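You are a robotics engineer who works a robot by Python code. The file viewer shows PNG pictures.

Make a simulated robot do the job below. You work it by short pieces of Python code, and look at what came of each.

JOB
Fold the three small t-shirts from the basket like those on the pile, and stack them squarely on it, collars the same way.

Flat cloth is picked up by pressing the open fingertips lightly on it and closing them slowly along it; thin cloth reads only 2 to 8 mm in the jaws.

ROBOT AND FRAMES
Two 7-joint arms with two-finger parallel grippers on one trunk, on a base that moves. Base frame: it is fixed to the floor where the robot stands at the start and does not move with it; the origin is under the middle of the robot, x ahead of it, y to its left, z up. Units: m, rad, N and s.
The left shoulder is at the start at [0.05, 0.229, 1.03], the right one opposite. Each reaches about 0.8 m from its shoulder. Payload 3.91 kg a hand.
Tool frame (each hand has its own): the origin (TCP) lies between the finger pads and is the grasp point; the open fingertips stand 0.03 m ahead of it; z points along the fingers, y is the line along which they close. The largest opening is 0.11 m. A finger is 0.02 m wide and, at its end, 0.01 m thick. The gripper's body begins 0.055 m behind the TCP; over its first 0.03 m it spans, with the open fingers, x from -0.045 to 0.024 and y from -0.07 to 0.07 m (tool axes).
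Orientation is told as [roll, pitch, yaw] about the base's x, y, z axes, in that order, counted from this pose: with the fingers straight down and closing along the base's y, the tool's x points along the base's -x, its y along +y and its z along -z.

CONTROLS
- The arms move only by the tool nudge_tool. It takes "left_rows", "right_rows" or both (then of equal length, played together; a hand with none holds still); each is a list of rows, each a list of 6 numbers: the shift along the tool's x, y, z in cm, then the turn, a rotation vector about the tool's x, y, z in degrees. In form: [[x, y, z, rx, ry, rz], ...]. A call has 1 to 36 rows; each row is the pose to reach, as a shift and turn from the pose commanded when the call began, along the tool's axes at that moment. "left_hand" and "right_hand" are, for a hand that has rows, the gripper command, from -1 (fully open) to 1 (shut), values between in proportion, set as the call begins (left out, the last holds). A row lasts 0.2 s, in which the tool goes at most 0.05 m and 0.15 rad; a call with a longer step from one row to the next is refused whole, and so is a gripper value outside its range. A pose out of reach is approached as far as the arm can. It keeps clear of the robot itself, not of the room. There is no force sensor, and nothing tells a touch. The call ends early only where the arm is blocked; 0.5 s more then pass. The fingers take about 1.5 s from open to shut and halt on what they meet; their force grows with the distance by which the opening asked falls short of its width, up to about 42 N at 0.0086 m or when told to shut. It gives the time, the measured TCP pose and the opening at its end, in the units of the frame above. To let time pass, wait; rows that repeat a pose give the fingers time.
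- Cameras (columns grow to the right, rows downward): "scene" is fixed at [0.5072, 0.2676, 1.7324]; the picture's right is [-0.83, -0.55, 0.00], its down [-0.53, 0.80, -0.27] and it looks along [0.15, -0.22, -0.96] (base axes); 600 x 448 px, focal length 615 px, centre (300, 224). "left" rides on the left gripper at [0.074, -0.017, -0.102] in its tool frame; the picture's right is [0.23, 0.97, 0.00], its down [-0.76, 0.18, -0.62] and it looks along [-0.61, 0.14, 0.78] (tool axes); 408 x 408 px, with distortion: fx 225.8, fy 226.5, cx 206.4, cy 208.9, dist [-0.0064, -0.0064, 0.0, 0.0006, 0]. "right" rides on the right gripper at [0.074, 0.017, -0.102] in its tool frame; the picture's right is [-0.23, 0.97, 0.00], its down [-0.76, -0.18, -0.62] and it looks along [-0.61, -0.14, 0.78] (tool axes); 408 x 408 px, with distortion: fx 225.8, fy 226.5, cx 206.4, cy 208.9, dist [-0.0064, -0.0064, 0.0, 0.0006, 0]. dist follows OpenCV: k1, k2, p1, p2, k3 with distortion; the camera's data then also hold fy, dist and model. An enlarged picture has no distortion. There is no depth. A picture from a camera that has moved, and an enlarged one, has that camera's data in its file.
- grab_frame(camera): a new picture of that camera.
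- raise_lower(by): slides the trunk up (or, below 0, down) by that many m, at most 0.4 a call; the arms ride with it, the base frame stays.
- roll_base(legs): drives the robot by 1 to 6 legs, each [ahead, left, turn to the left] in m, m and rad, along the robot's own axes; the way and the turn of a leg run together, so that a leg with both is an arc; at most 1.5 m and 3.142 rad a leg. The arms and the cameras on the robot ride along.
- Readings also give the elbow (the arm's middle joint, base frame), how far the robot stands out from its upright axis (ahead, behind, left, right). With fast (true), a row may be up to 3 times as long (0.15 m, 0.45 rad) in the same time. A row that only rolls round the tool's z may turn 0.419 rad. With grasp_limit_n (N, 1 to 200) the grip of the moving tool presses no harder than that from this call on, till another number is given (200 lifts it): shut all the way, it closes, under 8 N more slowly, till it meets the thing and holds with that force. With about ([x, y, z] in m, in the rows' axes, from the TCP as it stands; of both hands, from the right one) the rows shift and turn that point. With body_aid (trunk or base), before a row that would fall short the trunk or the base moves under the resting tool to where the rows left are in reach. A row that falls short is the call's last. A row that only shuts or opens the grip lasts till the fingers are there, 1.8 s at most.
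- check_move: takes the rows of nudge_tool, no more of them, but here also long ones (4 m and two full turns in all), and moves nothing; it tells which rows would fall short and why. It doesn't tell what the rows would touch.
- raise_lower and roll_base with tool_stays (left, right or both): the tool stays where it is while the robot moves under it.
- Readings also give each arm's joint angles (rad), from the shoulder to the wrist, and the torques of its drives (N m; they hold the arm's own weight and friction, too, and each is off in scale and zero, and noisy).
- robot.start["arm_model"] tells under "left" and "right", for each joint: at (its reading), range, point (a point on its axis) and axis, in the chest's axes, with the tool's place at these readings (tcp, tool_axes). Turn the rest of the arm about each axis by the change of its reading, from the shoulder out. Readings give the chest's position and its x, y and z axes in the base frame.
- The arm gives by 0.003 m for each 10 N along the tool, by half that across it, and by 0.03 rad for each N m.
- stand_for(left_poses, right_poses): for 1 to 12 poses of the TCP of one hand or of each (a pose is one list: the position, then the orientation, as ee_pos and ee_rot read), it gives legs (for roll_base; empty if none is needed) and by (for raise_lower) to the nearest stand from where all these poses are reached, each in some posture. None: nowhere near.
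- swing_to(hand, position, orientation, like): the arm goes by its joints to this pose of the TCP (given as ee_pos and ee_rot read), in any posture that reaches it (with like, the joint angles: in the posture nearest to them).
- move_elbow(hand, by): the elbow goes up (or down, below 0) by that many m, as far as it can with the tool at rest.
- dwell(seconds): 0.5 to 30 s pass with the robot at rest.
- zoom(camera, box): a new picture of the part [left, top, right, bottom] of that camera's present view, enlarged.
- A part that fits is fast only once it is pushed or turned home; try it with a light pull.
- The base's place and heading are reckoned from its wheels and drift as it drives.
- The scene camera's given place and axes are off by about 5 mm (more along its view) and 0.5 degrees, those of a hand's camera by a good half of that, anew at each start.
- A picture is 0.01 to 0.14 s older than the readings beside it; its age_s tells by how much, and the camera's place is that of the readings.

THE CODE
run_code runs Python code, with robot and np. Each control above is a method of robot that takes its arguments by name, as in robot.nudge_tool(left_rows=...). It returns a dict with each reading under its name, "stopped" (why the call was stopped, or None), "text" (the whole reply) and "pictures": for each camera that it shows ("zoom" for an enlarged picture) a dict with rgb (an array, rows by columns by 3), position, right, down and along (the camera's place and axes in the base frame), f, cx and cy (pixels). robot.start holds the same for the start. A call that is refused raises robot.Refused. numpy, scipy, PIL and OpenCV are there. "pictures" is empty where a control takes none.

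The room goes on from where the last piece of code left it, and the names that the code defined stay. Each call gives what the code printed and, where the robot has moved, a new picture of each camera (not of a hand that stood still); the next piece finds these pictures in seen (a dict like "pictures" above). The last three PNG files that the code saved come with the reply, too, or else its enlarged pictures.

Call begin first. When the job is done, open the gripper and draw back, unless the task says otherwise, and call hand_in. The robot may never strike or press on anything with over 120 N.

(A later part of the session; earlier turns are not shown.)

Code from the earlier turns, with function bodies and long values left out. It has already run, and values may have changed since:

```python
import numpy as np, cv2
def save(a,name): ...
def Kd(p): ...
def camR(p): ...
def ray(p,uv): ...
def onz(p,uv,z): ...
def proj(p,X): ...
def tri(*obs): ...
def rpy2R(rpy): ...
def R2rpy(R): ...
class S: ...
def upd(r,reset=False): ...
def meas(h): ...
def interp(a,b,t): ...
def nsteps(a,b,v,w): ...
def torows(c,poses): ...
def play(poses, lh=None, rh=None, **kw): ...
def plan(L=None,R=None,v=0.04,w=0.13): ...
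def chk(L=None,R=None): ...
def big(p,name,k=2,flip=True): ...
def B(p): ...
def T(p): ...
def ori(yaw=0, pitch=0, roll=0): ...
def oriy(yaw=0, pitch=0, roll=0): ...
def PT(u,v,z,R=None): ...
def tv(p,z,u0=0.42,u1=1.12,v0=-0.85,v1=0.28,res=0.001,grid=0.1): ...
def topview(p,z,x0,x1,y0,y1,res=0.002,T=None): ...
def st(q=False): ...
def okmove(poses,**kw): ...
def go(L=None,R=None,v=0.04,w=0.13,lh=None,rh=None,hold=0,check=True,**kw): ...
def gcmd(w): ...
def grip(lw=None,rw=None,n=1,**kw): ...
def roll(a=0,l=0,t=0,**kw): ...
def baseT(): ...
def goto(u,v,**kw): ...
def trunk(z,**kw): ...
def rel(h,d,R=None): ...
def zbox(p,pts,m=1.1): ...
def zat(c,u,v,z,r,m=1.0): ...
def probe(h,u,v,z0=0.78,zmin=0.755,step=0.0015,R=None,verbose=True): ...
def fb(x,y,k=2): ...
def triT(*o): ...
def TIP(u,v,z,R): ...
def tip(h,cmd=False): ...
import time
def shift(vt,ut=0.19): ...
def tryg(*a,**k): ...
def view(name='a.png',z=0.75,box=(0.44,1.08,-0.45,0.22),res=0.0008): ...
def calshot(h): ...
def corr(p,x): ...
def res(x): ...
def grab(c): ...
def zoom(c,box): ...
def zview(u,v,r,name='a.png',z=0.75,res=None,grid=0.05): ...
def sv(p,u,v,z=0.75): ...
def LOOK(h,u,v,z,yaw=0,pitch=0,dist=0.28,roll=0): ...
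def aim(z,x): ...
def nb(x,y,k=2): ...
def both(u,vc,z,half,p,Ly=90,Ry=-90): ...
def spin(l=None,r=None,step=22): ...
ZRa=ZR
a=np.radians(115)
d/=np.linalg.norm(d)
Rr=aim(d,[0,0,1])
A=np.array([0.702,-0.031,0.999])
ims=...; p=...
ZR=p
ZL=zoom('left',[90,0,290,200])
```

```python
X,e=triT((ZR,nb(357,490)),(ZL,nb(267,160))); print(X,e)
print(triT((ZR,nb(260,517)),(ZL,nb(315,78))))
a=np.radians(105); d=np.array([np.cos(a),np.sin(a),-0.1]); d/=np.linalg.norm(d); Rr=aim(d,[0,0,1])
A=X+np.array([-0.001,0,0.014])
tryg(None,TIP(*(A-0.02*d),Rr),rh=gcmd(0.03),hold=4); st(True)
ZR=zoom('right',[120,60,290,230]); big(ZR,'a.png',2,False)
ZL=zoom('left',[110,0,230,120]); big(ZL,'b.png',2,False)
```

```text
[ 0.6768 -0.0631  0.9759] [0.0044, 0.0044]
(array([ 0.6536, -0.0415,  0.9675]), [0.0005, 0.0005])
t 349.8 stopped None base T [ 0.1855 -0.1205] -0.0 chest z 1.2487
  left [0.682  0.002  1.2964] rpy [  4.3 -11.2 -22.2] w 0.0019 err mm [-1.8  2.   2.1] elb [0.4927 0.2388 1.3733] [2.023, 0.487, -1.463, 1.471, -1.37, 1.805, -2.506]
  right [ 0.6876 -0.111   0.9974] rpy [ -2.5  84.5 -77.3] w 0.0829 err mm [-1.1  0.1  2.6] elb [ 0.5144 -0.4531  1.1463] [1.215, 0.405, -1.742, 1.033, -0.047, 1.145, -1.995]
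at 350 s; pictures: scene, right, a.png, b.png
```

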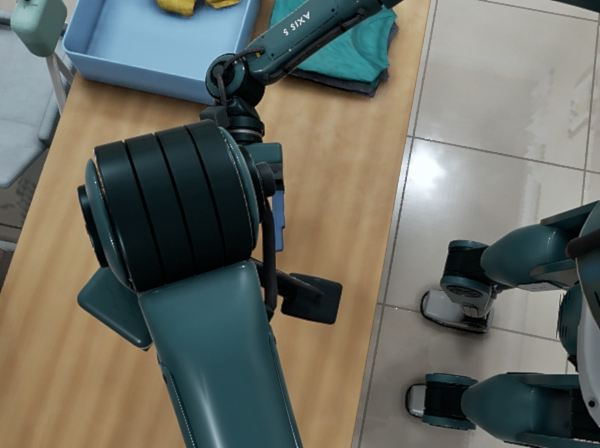

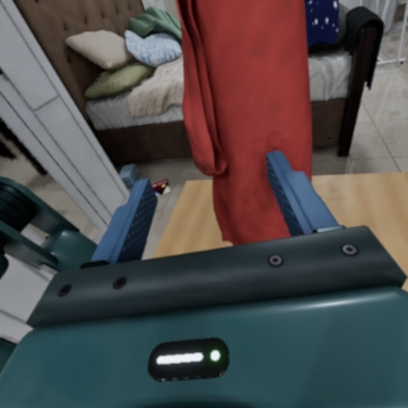

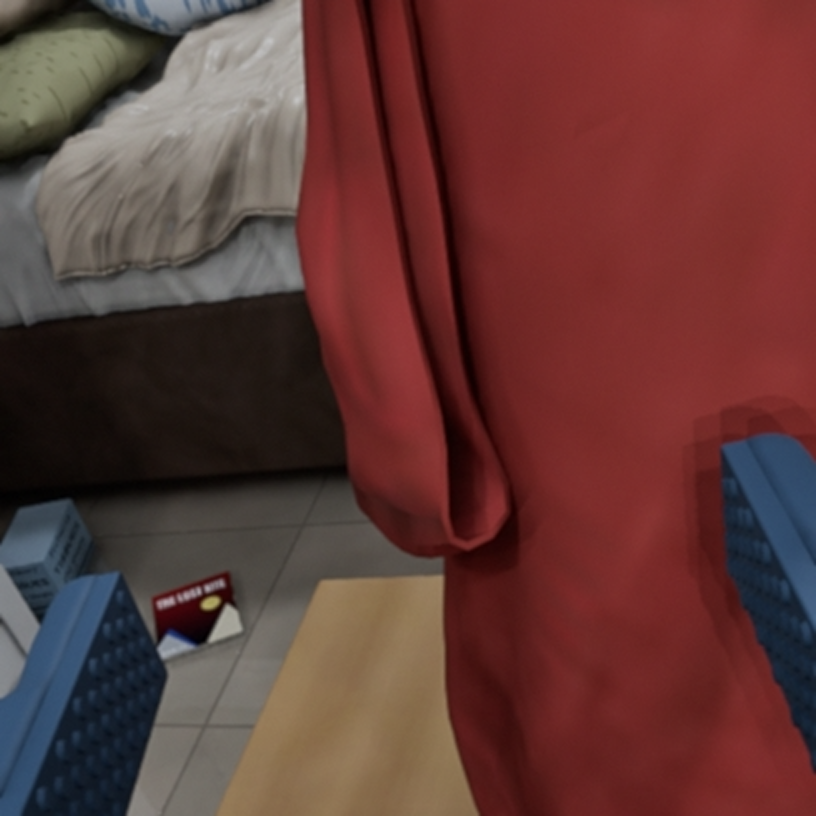

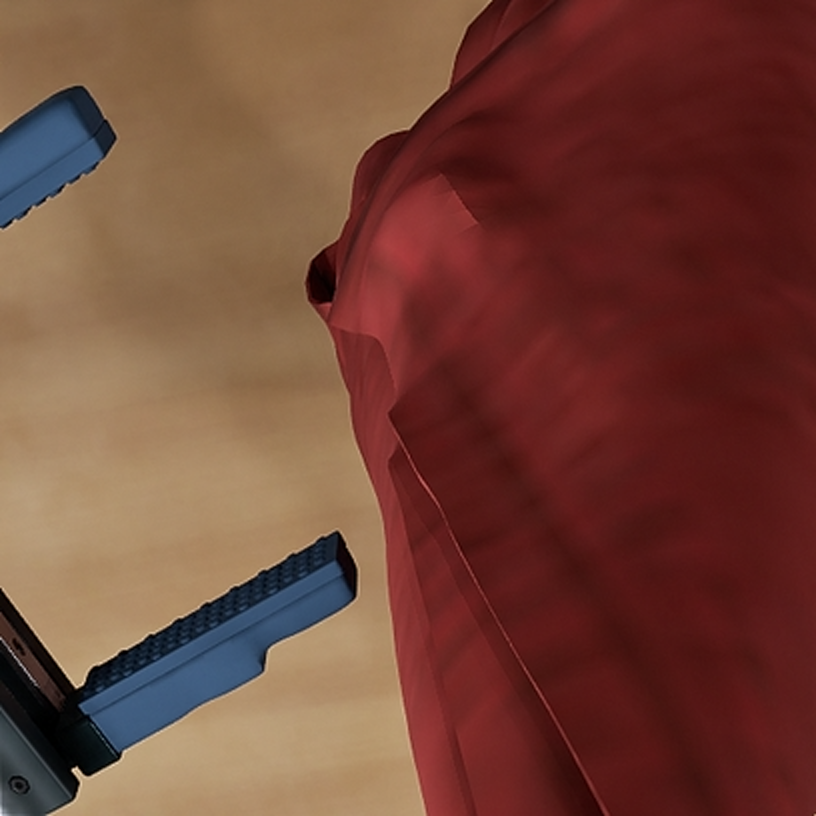

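```python
grip(None,0.03,n=4,grasp_limit_n=200); st()
ZR=zoom('right',[120,60,290,230]); big(ZR,'a.png',2,False)
ZL=zoom('left',[110,0,230,120]); big(ZL,'b.png',2,False)
```

```text
t 353.1 stopped None base T [ 0.1855 -0.1205] -0.0 chest z 1.2487
  left [0.6819 0.0019 1.2964] rpy [  4.3 -11.2 -22.2] w 0.0019 err mm [-1.8  1.9  2.1] elb [0.4927 0.2388 1.3733] 
  right [ 0.6878 -0.1111  0.9971] rpy [ -3.   84.4 -77.7] w 0.0296 err mm [-0.9  0.1  2.3] elb [ 0.5176 -0.4506  1.144 ]
at 353 s; pictures: scene, right, a.png, b.png
```

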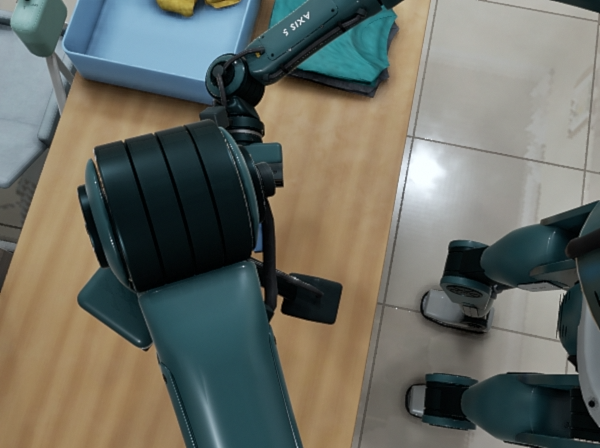

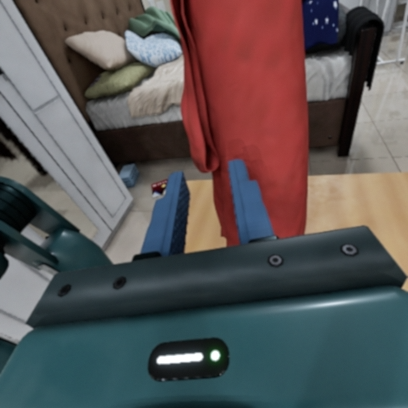

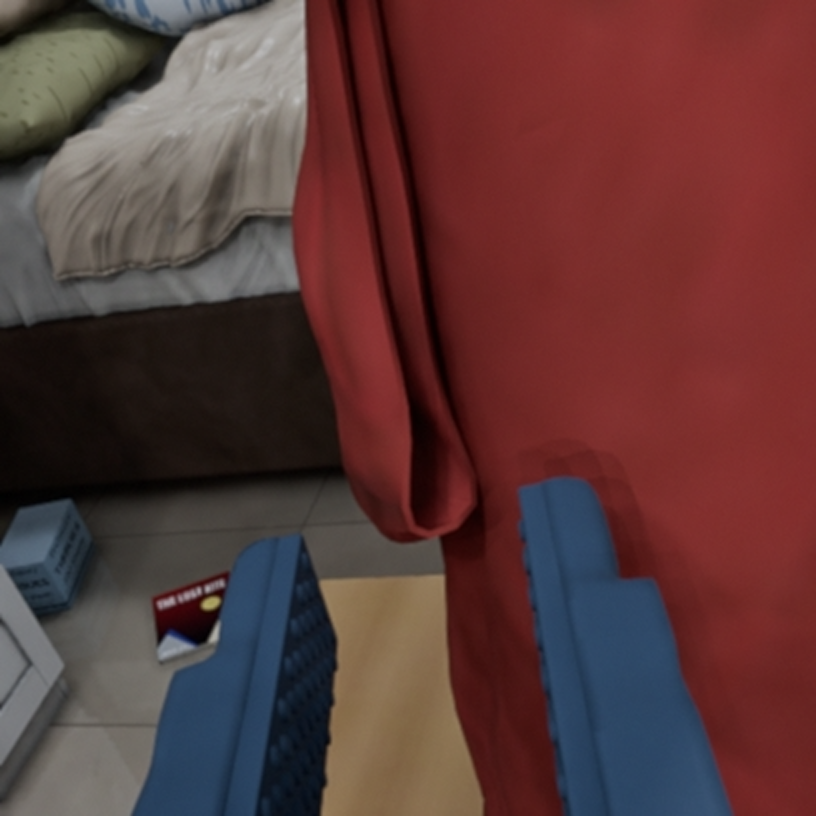

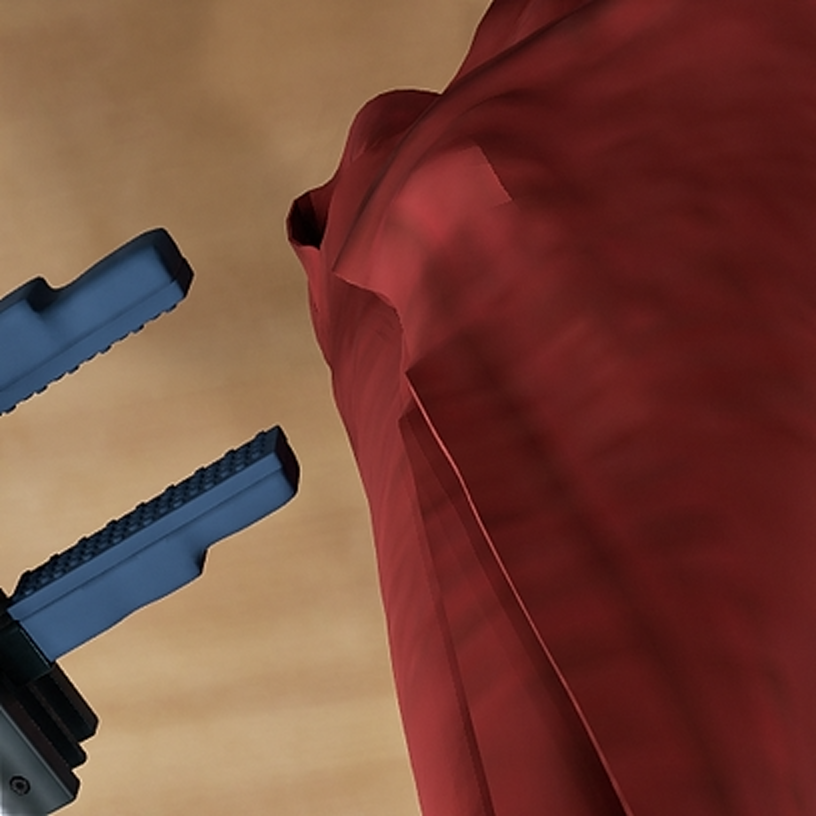

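```python
X,e=triT((ZR,nb(432,533)),(ZL,nb(289,222))); print(X,e,tip('right'))
y=T(Rr[:,1]); print(y)
G=X+np.array([0,0,0.012])+0.016*d-0.006*np.array([d[1],-d[0],0])
go(None,[TIP(*(G-0.03*d),Rr),TIP(*G,Rr)],v=0.012); st()
ZR=zoom('right',[120,60,290,230]); big(ZR,'a.png',2,False)
ZL=zoom('left',[110,0,230,120]); big(ZL,'b.png',2,False)
```

```text
[ 0.6689 -0.0628  0.982 ] [0.0055, 0.0055] [ 0.6799 -0.0823  0.9942]
[0.9659 0.2588 0.    ]
t 354.5 stopped None base T [ 0.1855 -0.1205] -0.0 chest z 1.2487
  left [0.682  0.0021 1.2964] rpy [  4.3 -11.2 -22.2] w 0.0019 err mm [-1.8  2.1  2.1] elb [0.4927 0.2388 1.3733] 
  right [ 0.6644 -0.0769  0.9968] rpy [ -2.9  84.4 -77.4] w 0.0296 err mm [-2.3  0.8  1.4] elb [ 0.5143 -0.4482  1.138 ]
at 355 s; pictures: scene, right, a.png, b.png
```

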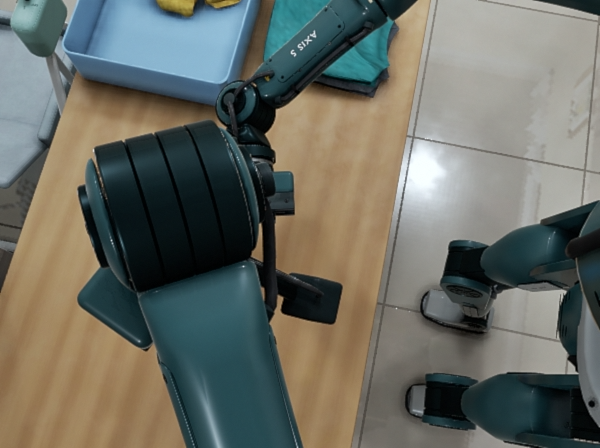

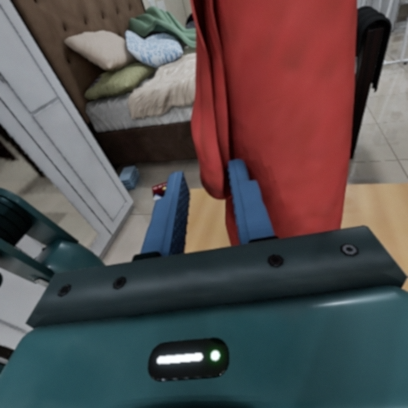

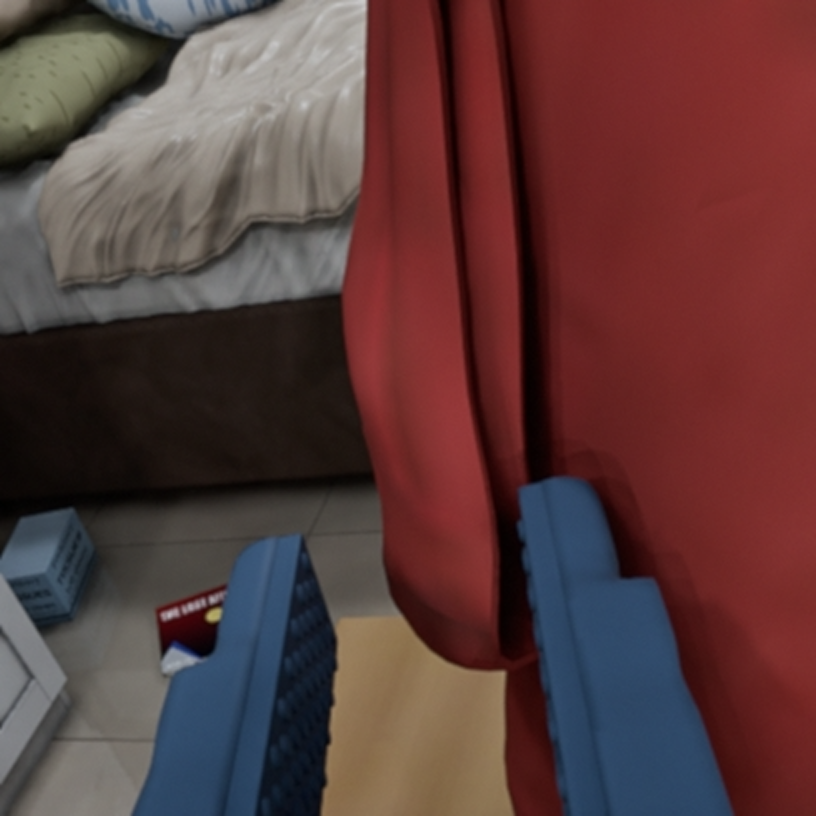

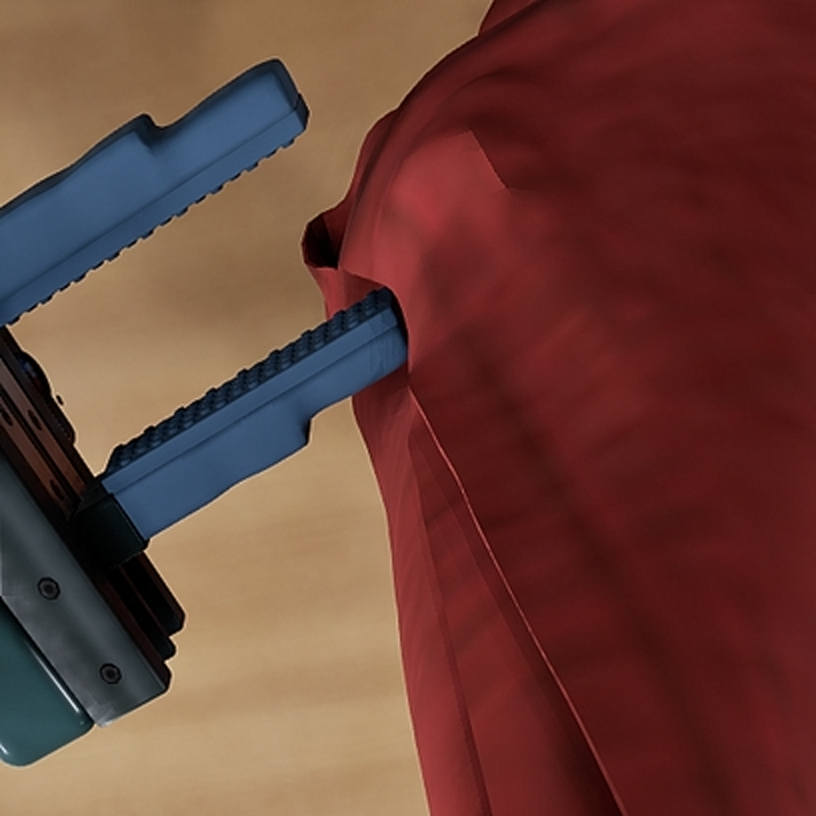

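```python
G2=G+0.006*d+np.array([0,0,-0.004])
go(None,TIP(*G2,Rr),v=0.01)
grip(None,0,n=3,grasp_limit_n=15); st()
go(None,TIP(*(G2-0.04*d+np.array([0,0,0.02])),Rr),v=0.02); st()
ZR=zoom('right',[120,60,290,230]); big(ZR,'a.png',2,False)
```

```text
t 358.2 stopped None base T [ 0.1855 -0.1205] -0.0 chest z 1.2487
  left [0.6819 0.0019 1.2964] rpy [  4.3 -11.2 -22.2] w 0.0019 err mm [-1.8  1.9  2.1] elb [0.4927 0.2388 1.3733] 
  right [ 0.6641 -0.0716  0.9915] rpy [ -3.1  84.4 -77.8] w 0.0018 err mm [-1.1  0.4  0.7] elb [ 0.5133 -0.4444  1.1345] 
t 359.3 stopped None base T [ 0.1854 -0.1206] -0.0 chest z 1.2445
  left [0.6819 0.0001 1.2952] rpy [  4.3 -11.2 -22.2] w 0.0019 err mm [-1.9  0.1  0.9] elb [0.4922 0.2381 1.3697] 
  right [ 0.6758 -0.1094  1.016 ] rpy [ -3.1  84.4 -77.9] w 0.0018 err mm [0.4 1.  1.2] elb [ 0.5132 -0.4702  1.156 ]
at 359 s; pictures: scene, right, a.png
```

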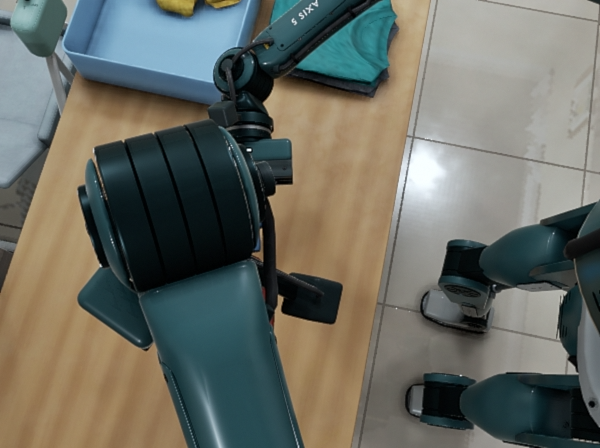

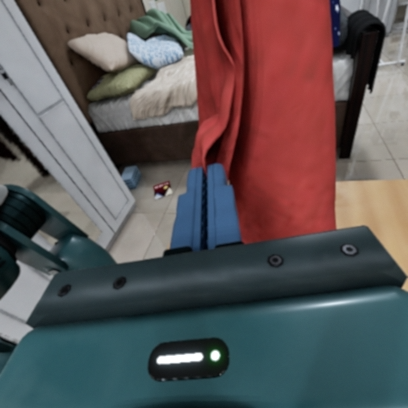

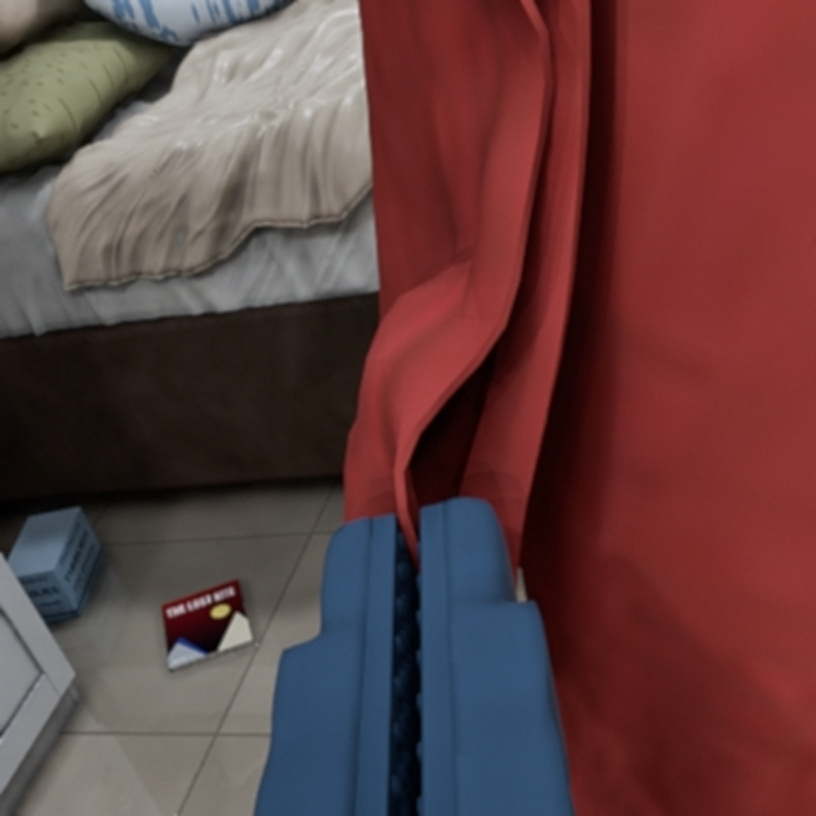

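```python
t0=time.time()
Ls=[TIP(0.70,0.01,1.26,ori(10,-15)),TIP(0.71,0.02,1.25,ori(50,-15)),TIP(0.72,0.03,1.23,ori(90,-15))]
Rs=[TIP(0.69,-0.14,1.045,aim([0.1,1,-0.3],[0,0,1])),TIP(0.71,-0.205,1.11,aim([0.2,0.7,-0.7],[0,0.5,1])),TIP(0.72,-0.24,1.23,ori(-90,-15))]
tryg(Ls,Rs,v=0.03,hold=3); st(True)
ZR=zoom('right',[90,0,320,230]); big(ZR,'a.png',2,False)
ZL=zoom('left',[90,0,320,230]); big(ZL,'b.png',2,False); print(time.time()-t0)
```

```text
t 366.3 stopped None base T [ 0.1855 -0.1205] -0.0 chest z 1.2468
  left [0.7102 0.0315 1.2598] rpy [-14.8   0.1  90. ] w 0.0019 err mm [-2.   1.5  0.8] elb [0.4826 0.2587 1.3632] [2.016, 0.565, -1.581, 1.501, -1.419, 1.667, -0.634]
  right [ 0.7112 -0.2385  1.2615] rpy [ 14.9   0.1 -90. ] w 0.0018 err mm [-1.   1.5  2.5] elb [ 0.4457 -0.4445  1.4621] [2.426, 0.372, -2.204, 1.475, -0.962, 1.295, -0.731]
30.584033250808716
at 367 s; pictures: scene, right, left, a.png, b.png
```

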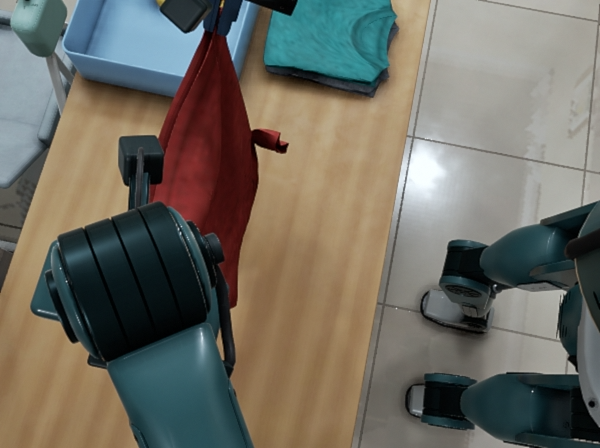

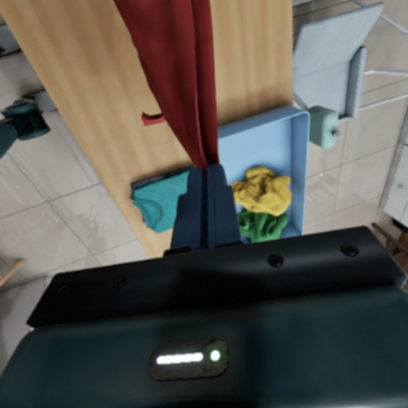

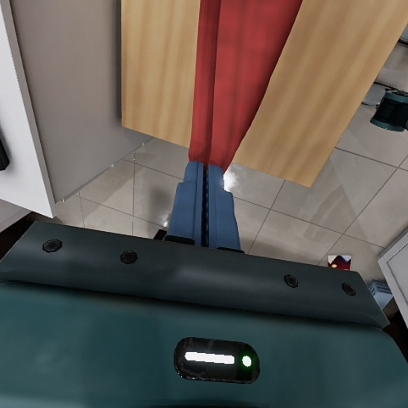

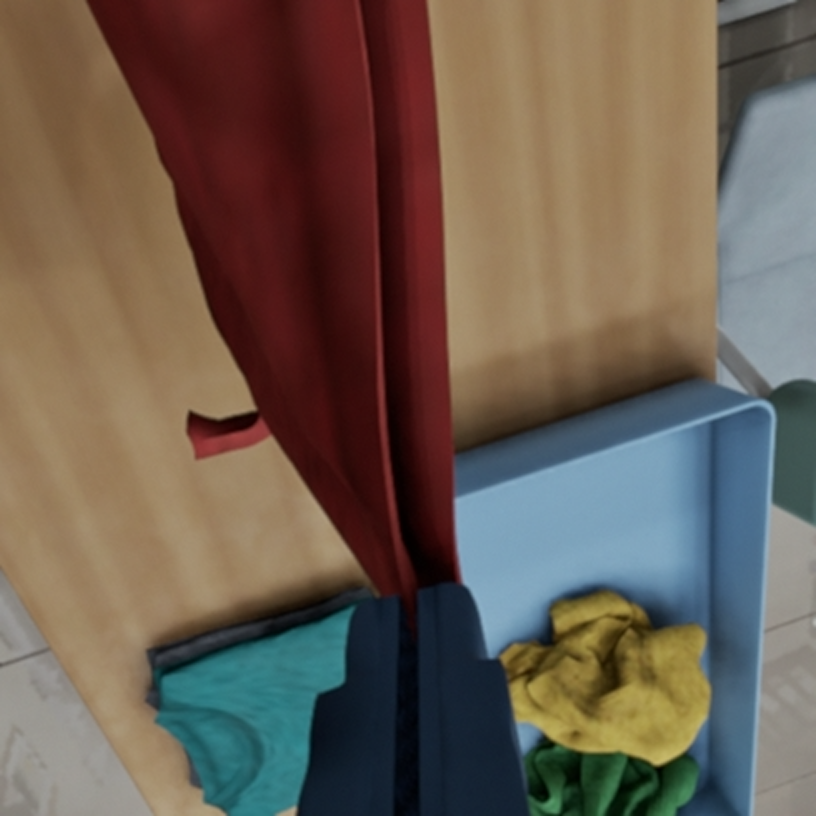

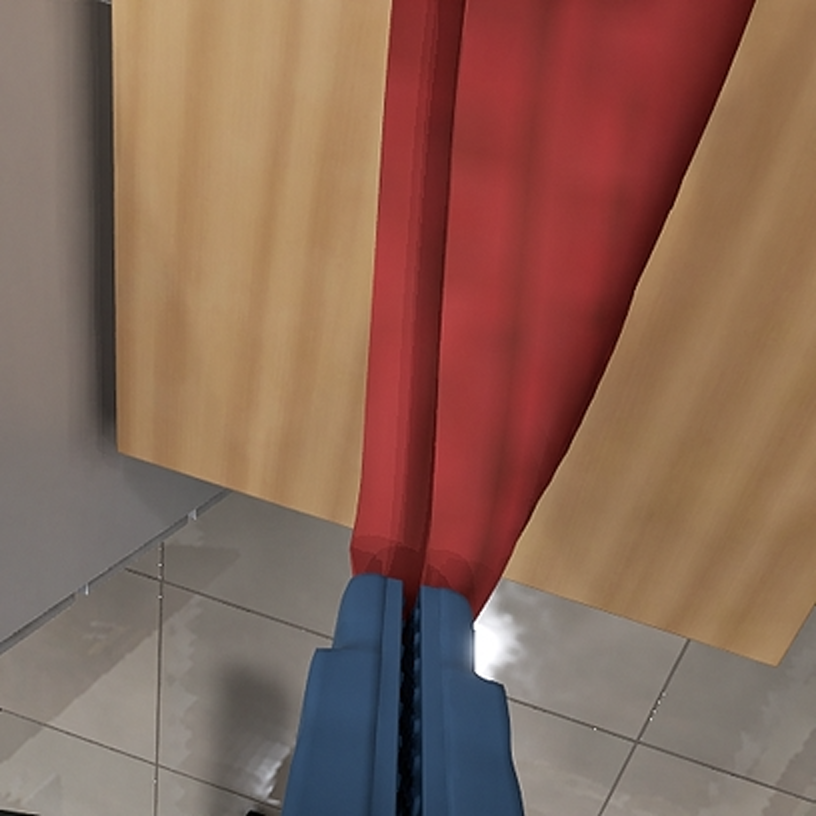

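```python
t0=time.time()
VC=-0.10; H=0.137
L,R=both(0.92,VC,1.20,H,-40); go(L,R,v=0.035,hold=4)
way=[(0.925,1.15,-40),(0.90,1.10,-38),(0.80,0.99,-35),(0.66,0.86,-35),(0.57,0.785,-38),(0.53,0.756,-40)]
LR=[both(u,VC,z,H,p) for u,z,p in way]
tryg([a for a,b in LR],[b for a,b in LR],v=0.035); st(True)
view(); print(time.time()-t0)
```

```text
not moved: left hand would fall short: row 18, 19, 20, 21 (row 18: joint 3, 5 at its end (1 is at the shoulder); short by 0.025 m and 0.017 rad; another posture of the arm reaches the last pose; with body_aid the robot looks for a place from which the rows are in reach)
right hand would fall short: row 19, 20, 21 (row 19: joint 3, 5 at its end (1 is at the shoulder); short by 0.01 m and 0.017 rad; another posture of the arm reaches the last pose; with body_aid the robot looks for a place from which the rows are in reach)
t 371.3 stopped None base T [ 0.1855 -0.1205] -0.0 chest z 1.2474
  left [0.899  0.0407 1.2231] rpy [-40.    0.2  90. ] w 0.0019 err mm [-1.7  3.7  0.1] elb [0.5235 0.2011 1.3235] [1.838, 0.353, -1.662, 0.983, -1.785, 1.148, -0.878]
  right [ 0.8998 -0.2371  1.2252] rpy [ 40.   -0.1 -90.2] w 0.0018 err mm [-0.9 -0.1  2.2] elb [ 0.5164 -0.3914  1.3797] [2.058, 0.194, -2.168, 0.949, -1.361, 0.939, -0.813]
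20.710633993148804
at 371 s; pictures: scene, right, left, a.png
```

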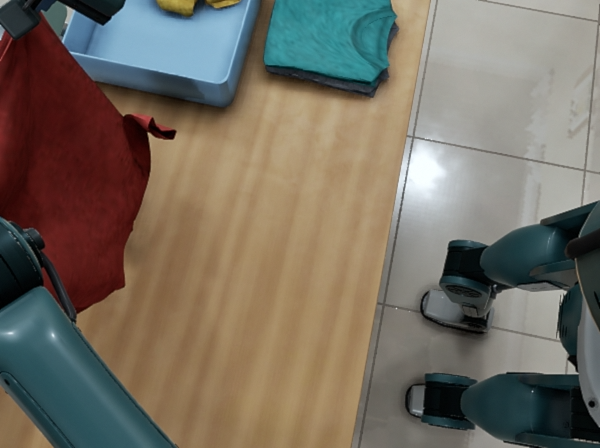

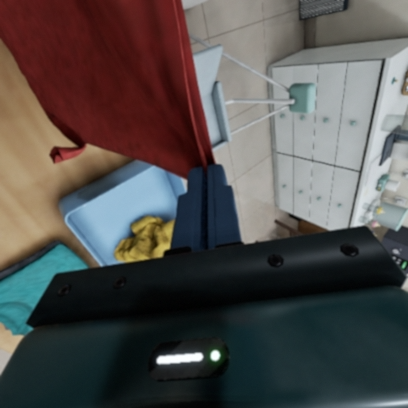

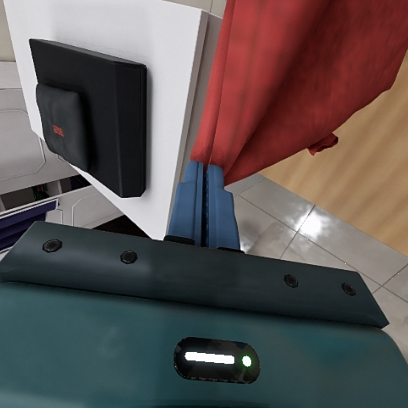

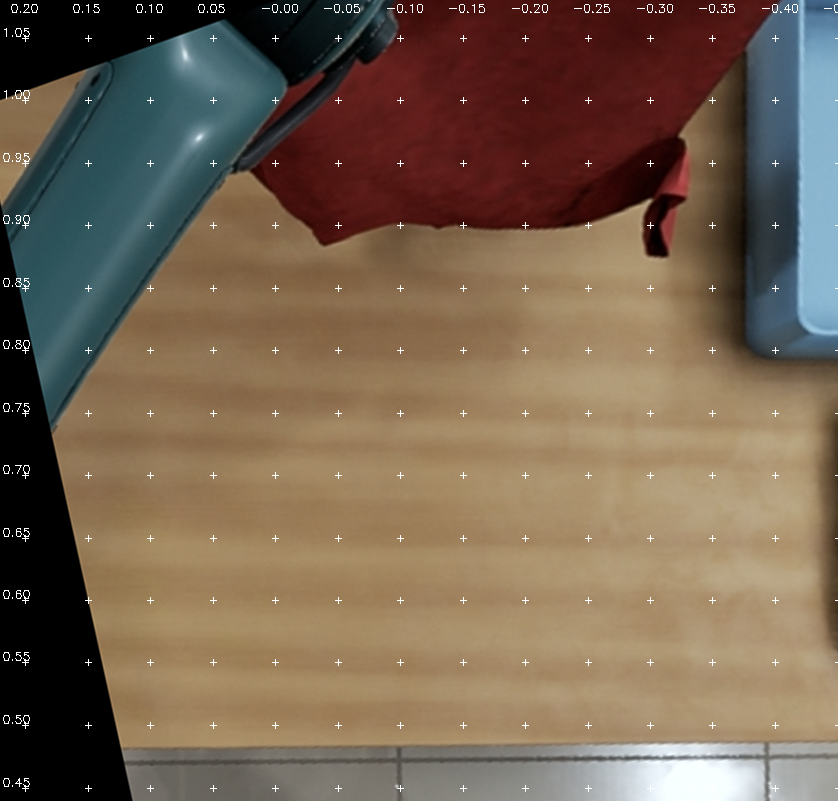

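```python
t0=time.time()
way=[(0.925,-0.135,1.17,-40),(0.91,-0.135,1.12,-38),(0.86,-0.11,1.06,-35),(0.79,-0.08,0.985,-30),(0.66,-0.095,0.86,-22),(0.57,-0.10,0.785,-18),(0.53,-0.10,0.754,-18)]
LR=[both(u,vc,z,H,p) for u,vc,z,p in way]
tryg([a for a,b in LR],[b for a,b in LR],v=0.035); st(True)
view(); print(time.time()-t0)
```

```text
t 378.7 stopped None base T [ 0.1855 -0.1205] -0.0 chest z 1.2457
  left [0.5186 0.0357 0.7836] rpy [-17.8   0.2  90.1] w 0.0019 err mm [-2.1 -1.3  1.1] elb [0.4609 0.2912 1.1257] [1.108, 0.679, -2.101, 1.993, -2.684, 1.098, 0.222]
  right [ 0.5186 -0.2367  0.7845] rpy [ 18.1   0.1 -90.1] w 0.0018 err mm [-2.1  0.3  2. ] elb [ 0.5    -0.4831  1.1372] [1.218, 0.494, -2.236, 1.965, -2.63, 1.103, 0.408]
47.73408484458923
at 379 s; pictures: scene, right, left, a.png
```

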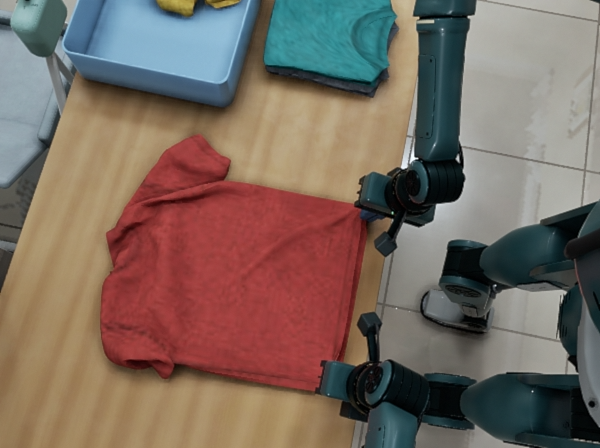

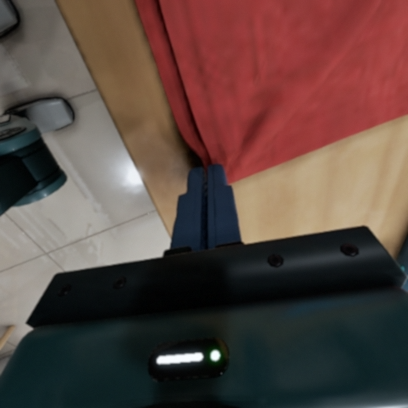

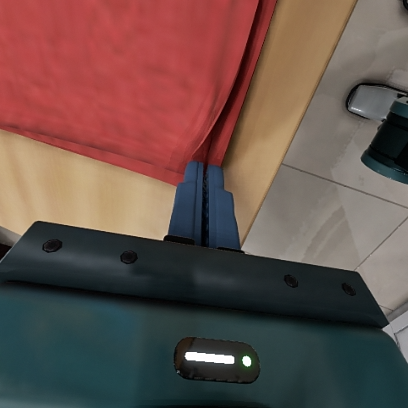

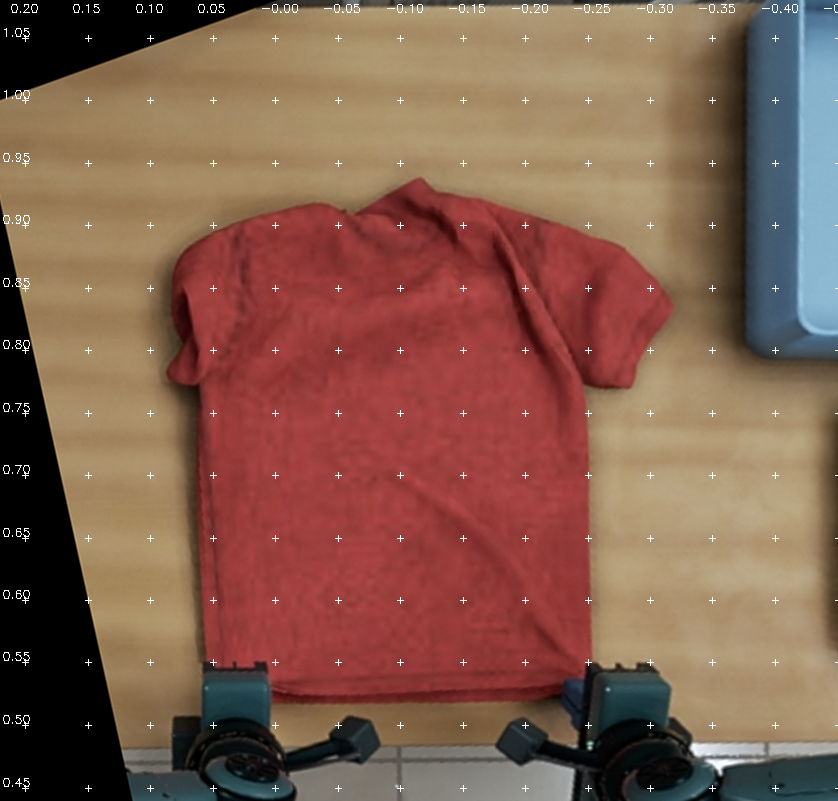

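```python
t0=time.time()
def hem_path(way,H,**k):
    LR=[both(u,vc,z,H,p) for u,vc,z,p in way]
    return tryg([a for a,b in LR],[b for a,b in LR],**k)
hem_path([(0.58,VC,0.82,-18),(0.72,VC,1.0,-25),(0.85,VC,1.17,-38),(0.95,VC,1.19,-48)],H,v=0.04,hold=5); st(True)
ZS=zat('scene',0.95,-0.1,0.85,0.18); big(ZS,'a.png',1.5,False); print(time.time()-t0)
```

```text
t 383.6 stopped None base T [ 0.1855 -0.1205] -0.0 chest z 1.2454
  left [0.9273 0.0361 1.2118] rpy [-47.9   0.2  90.4] w 0.0019 err mm [-0.4 -0.9  1.7] elb [0.5355 0.1921 1.3068] [1.787, 0.332, -1.674, 0.956, -1.922, 1.0, -0.808]
  right [ 0.9297 -0.2335  1.2092] rpy [ 48.    0.1 -89.9] w 0.0018 err mm [ 2.   3.5 -0.9] elb [ 0.5377 -0.4033  1.3236] [1.843, 0.239, -1.813, 0.916, -1.84, 0.958, -0.737]
34.86935329437256
at 384 s; pictures: scene, right, left, a.png
```

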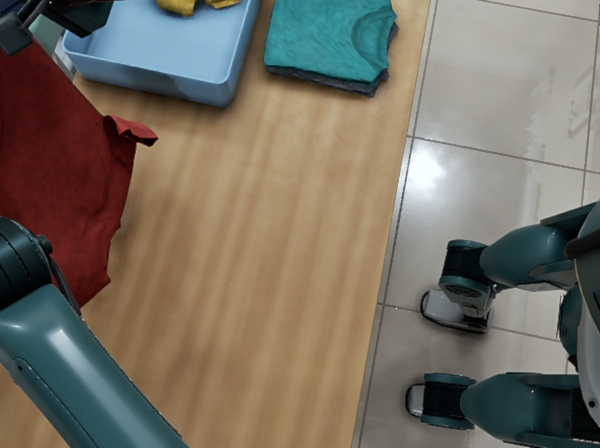

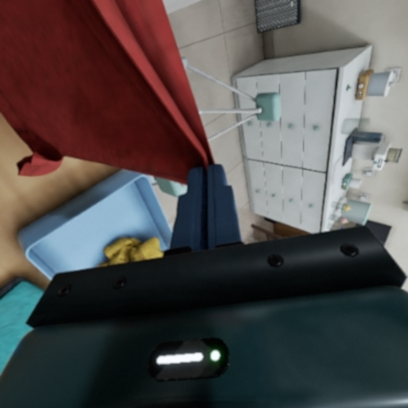

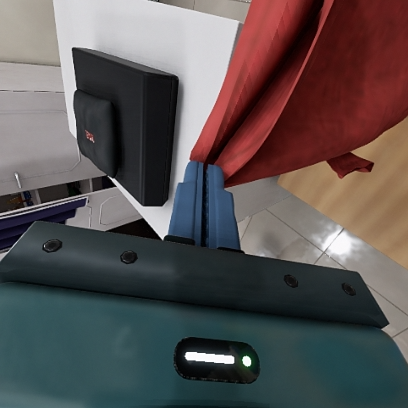

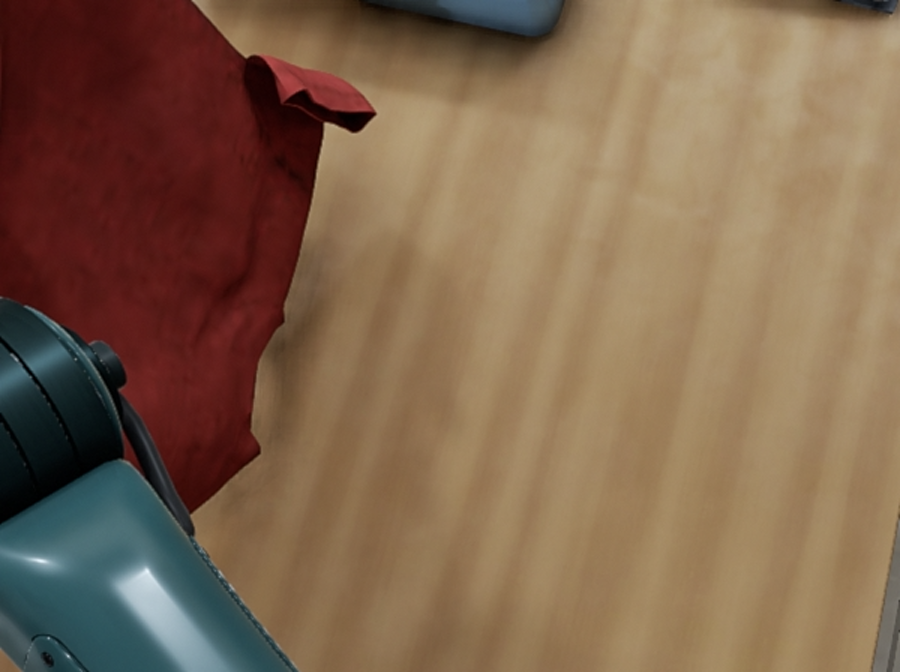

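```python
t0=time.time()
hem_path([(0.86,VC,1.115,-40),(0.74,VC,0.99,-30),(0.62,VC,0.855,-22),(0.545,VC,0.78,-18),(0.515,VC,0.754,-18)],H,v=0.048); st(True)
view(); print(time.time()-t0)
```

```text
t 389.7 stopped None base T [ 0.1855 -0.1205] -0.0 chest z 1.2459
  left [0.5021 0.0378 0.782 ] rpy [-18.    0.5  90.1] w 0.0019 err mm [-3.7  0.8 -0.5] elb [0.4521 0.2943 1.1149] [1.073, 0.691, -2.107, 2.026, -2.74, 1.124, 0.257]
  right [ 0.5064 -0.2361  0.7838] rpy [ 17.8   0.2 -90. ] w 0.0018 err mm [0.7 0.9 1.3] elb [ 0.4969 -0.4791  1.129 ] [1.199, 0.494, -2.236, 1.99, -2.651, 1.131, 0.426]
38.771937131881714
at 390 s; pictures: scene, right, left, a.png
```

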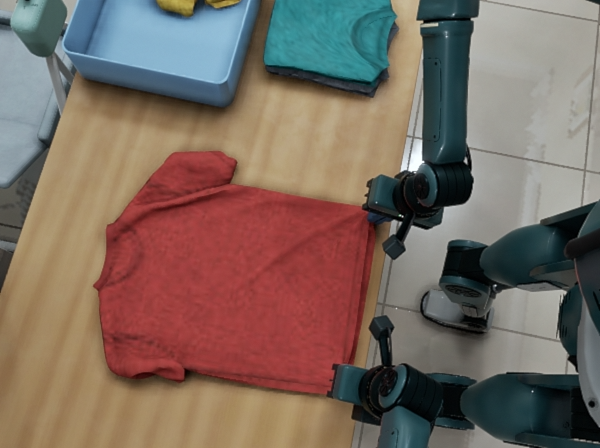

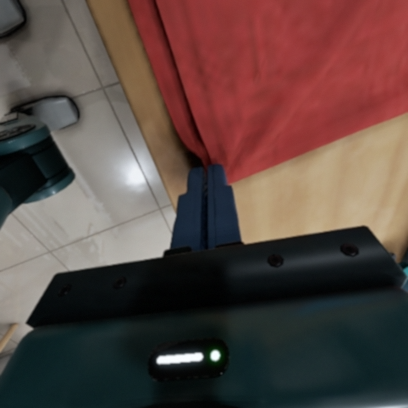

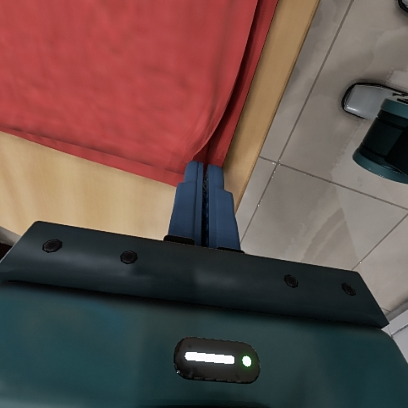

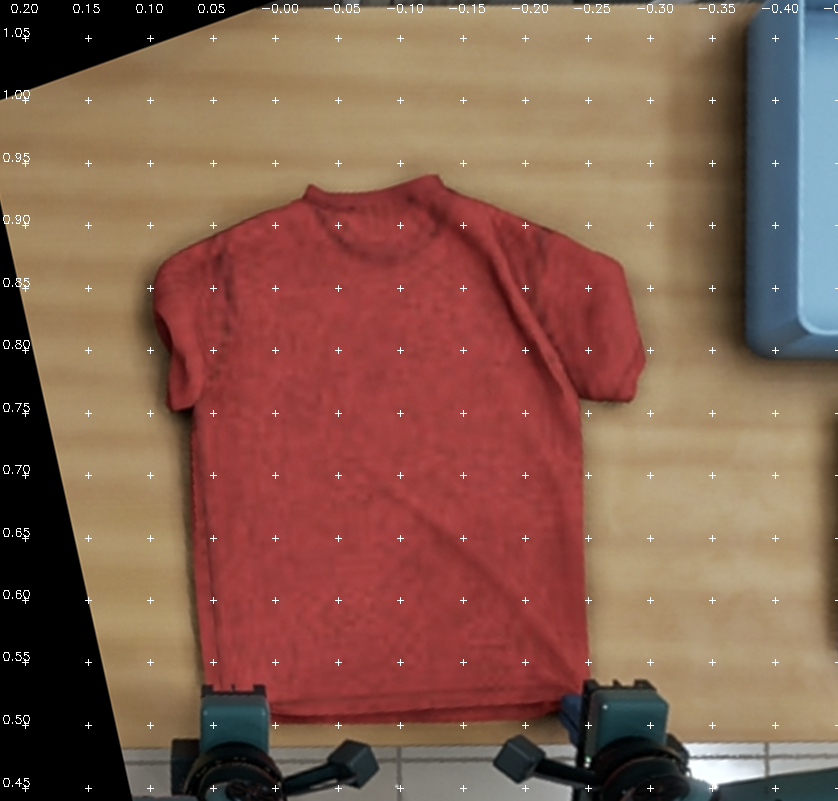

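```python
t0=time.time()
grip(0.014,0.014,n=2,grasp_limit_n=200)
hem_path([(0.485,VC,0.756,-18),(0.47,VC,0.80,-12)],H,v=0.015)
go(PT(0.55,0.24,0.93,ori(60,0)),PT(0.58,-0.45,0.95,ori(-60,0)))
ZS=zview(0.72,-0.10,0.27); st(True); print(time.time()-t0)
```

```text
t 394.2 stopped None base T [ 0.1855 -0.1205] -0.0 chest z 1.2469
  left [0.5488 0.2407 0.9311] rpy [ 0.1  0.4 59.9] w 0.0137 err mm [-1.2  0.7  1.1] elb [0.3308 0.4064 1.2487] [1.658, 1.323, -2.107, 2.014, -1.747, 1.154, -1.381]
  right [ 0.5799 -0.4494  0.9528] rpy [ -0.1   0.5 -59.8] w 0.014 err mm [-0.1  0.6  2.8] elb [ 0.3697 -0.6322  1.2563] [1.721, 1.208, -2.107, 1.976, -1.674, 1.187, -1.321]
17.190073251724243
at 394 s; pictures: scene, right, left, a.png
```

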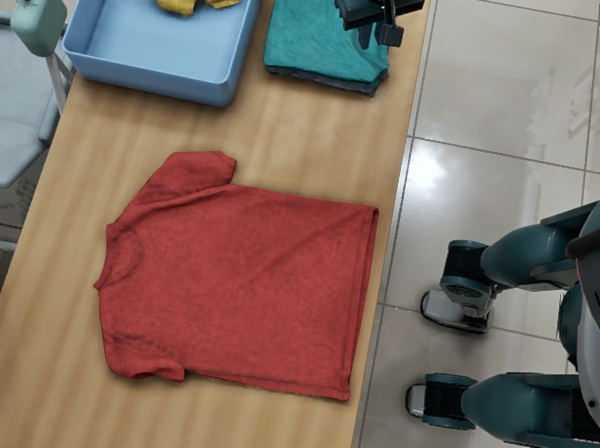

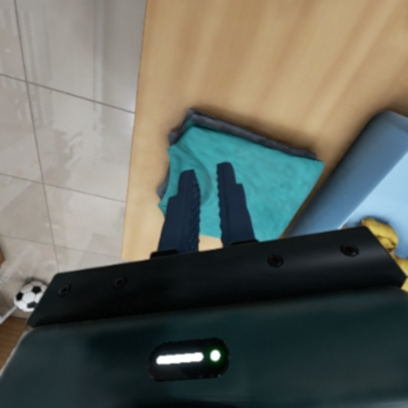

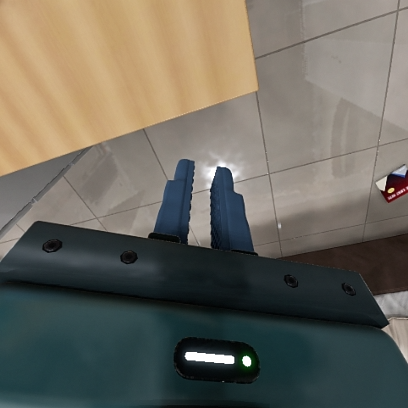

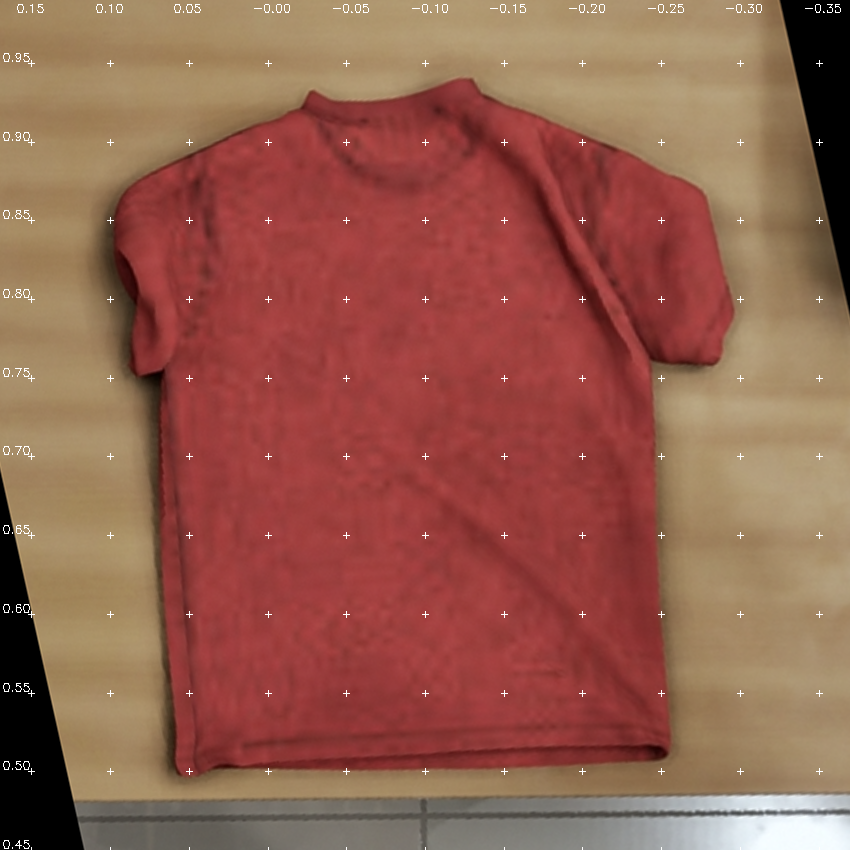

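```python
trunk(1.12)
tryg(LOOK('left',0.79,0.08,0.75,-10,-40,0.24),LOOK('right',0.80,-0.28,0.75,10,-40,0.24),lh=-1,rh=-1); st(True)
ZL=zat('left',0.80,0.07,0.75,0.055); ZR=zat('right',0.81,-0.27,0.75,0.055)
big(ZL,'a.png');big(ZR,'b.png')
```

```text
t 399.2 stopped None base T [ 0.1855 -0.1205] -0.0 chest z 1.1242
  left [0.7298 0.0987 0.8703] rpy [  0.2 -40.2 -10.2] w 0.1101 err mm [ 1.2  0.3 -0.7] elb [0.4448 0.3379 1.1406] [1.682, 0.892, -2.077, 1.906, -2.386, 0.784, -1.873]
  right [ 0.7379 -0.2967  0.8674] rpy [ -0.3 -40.   10.3] w 0.1098 err mm [-0.7  1.7 -3.6] elb [ 0.4787 -0.5516  1.1422] [1.696, 0.764, -2.098, 1.871, -2.389, 0.826, -1.766]
at 399 s; pictures: scene, right, left, a.png, b.png
```

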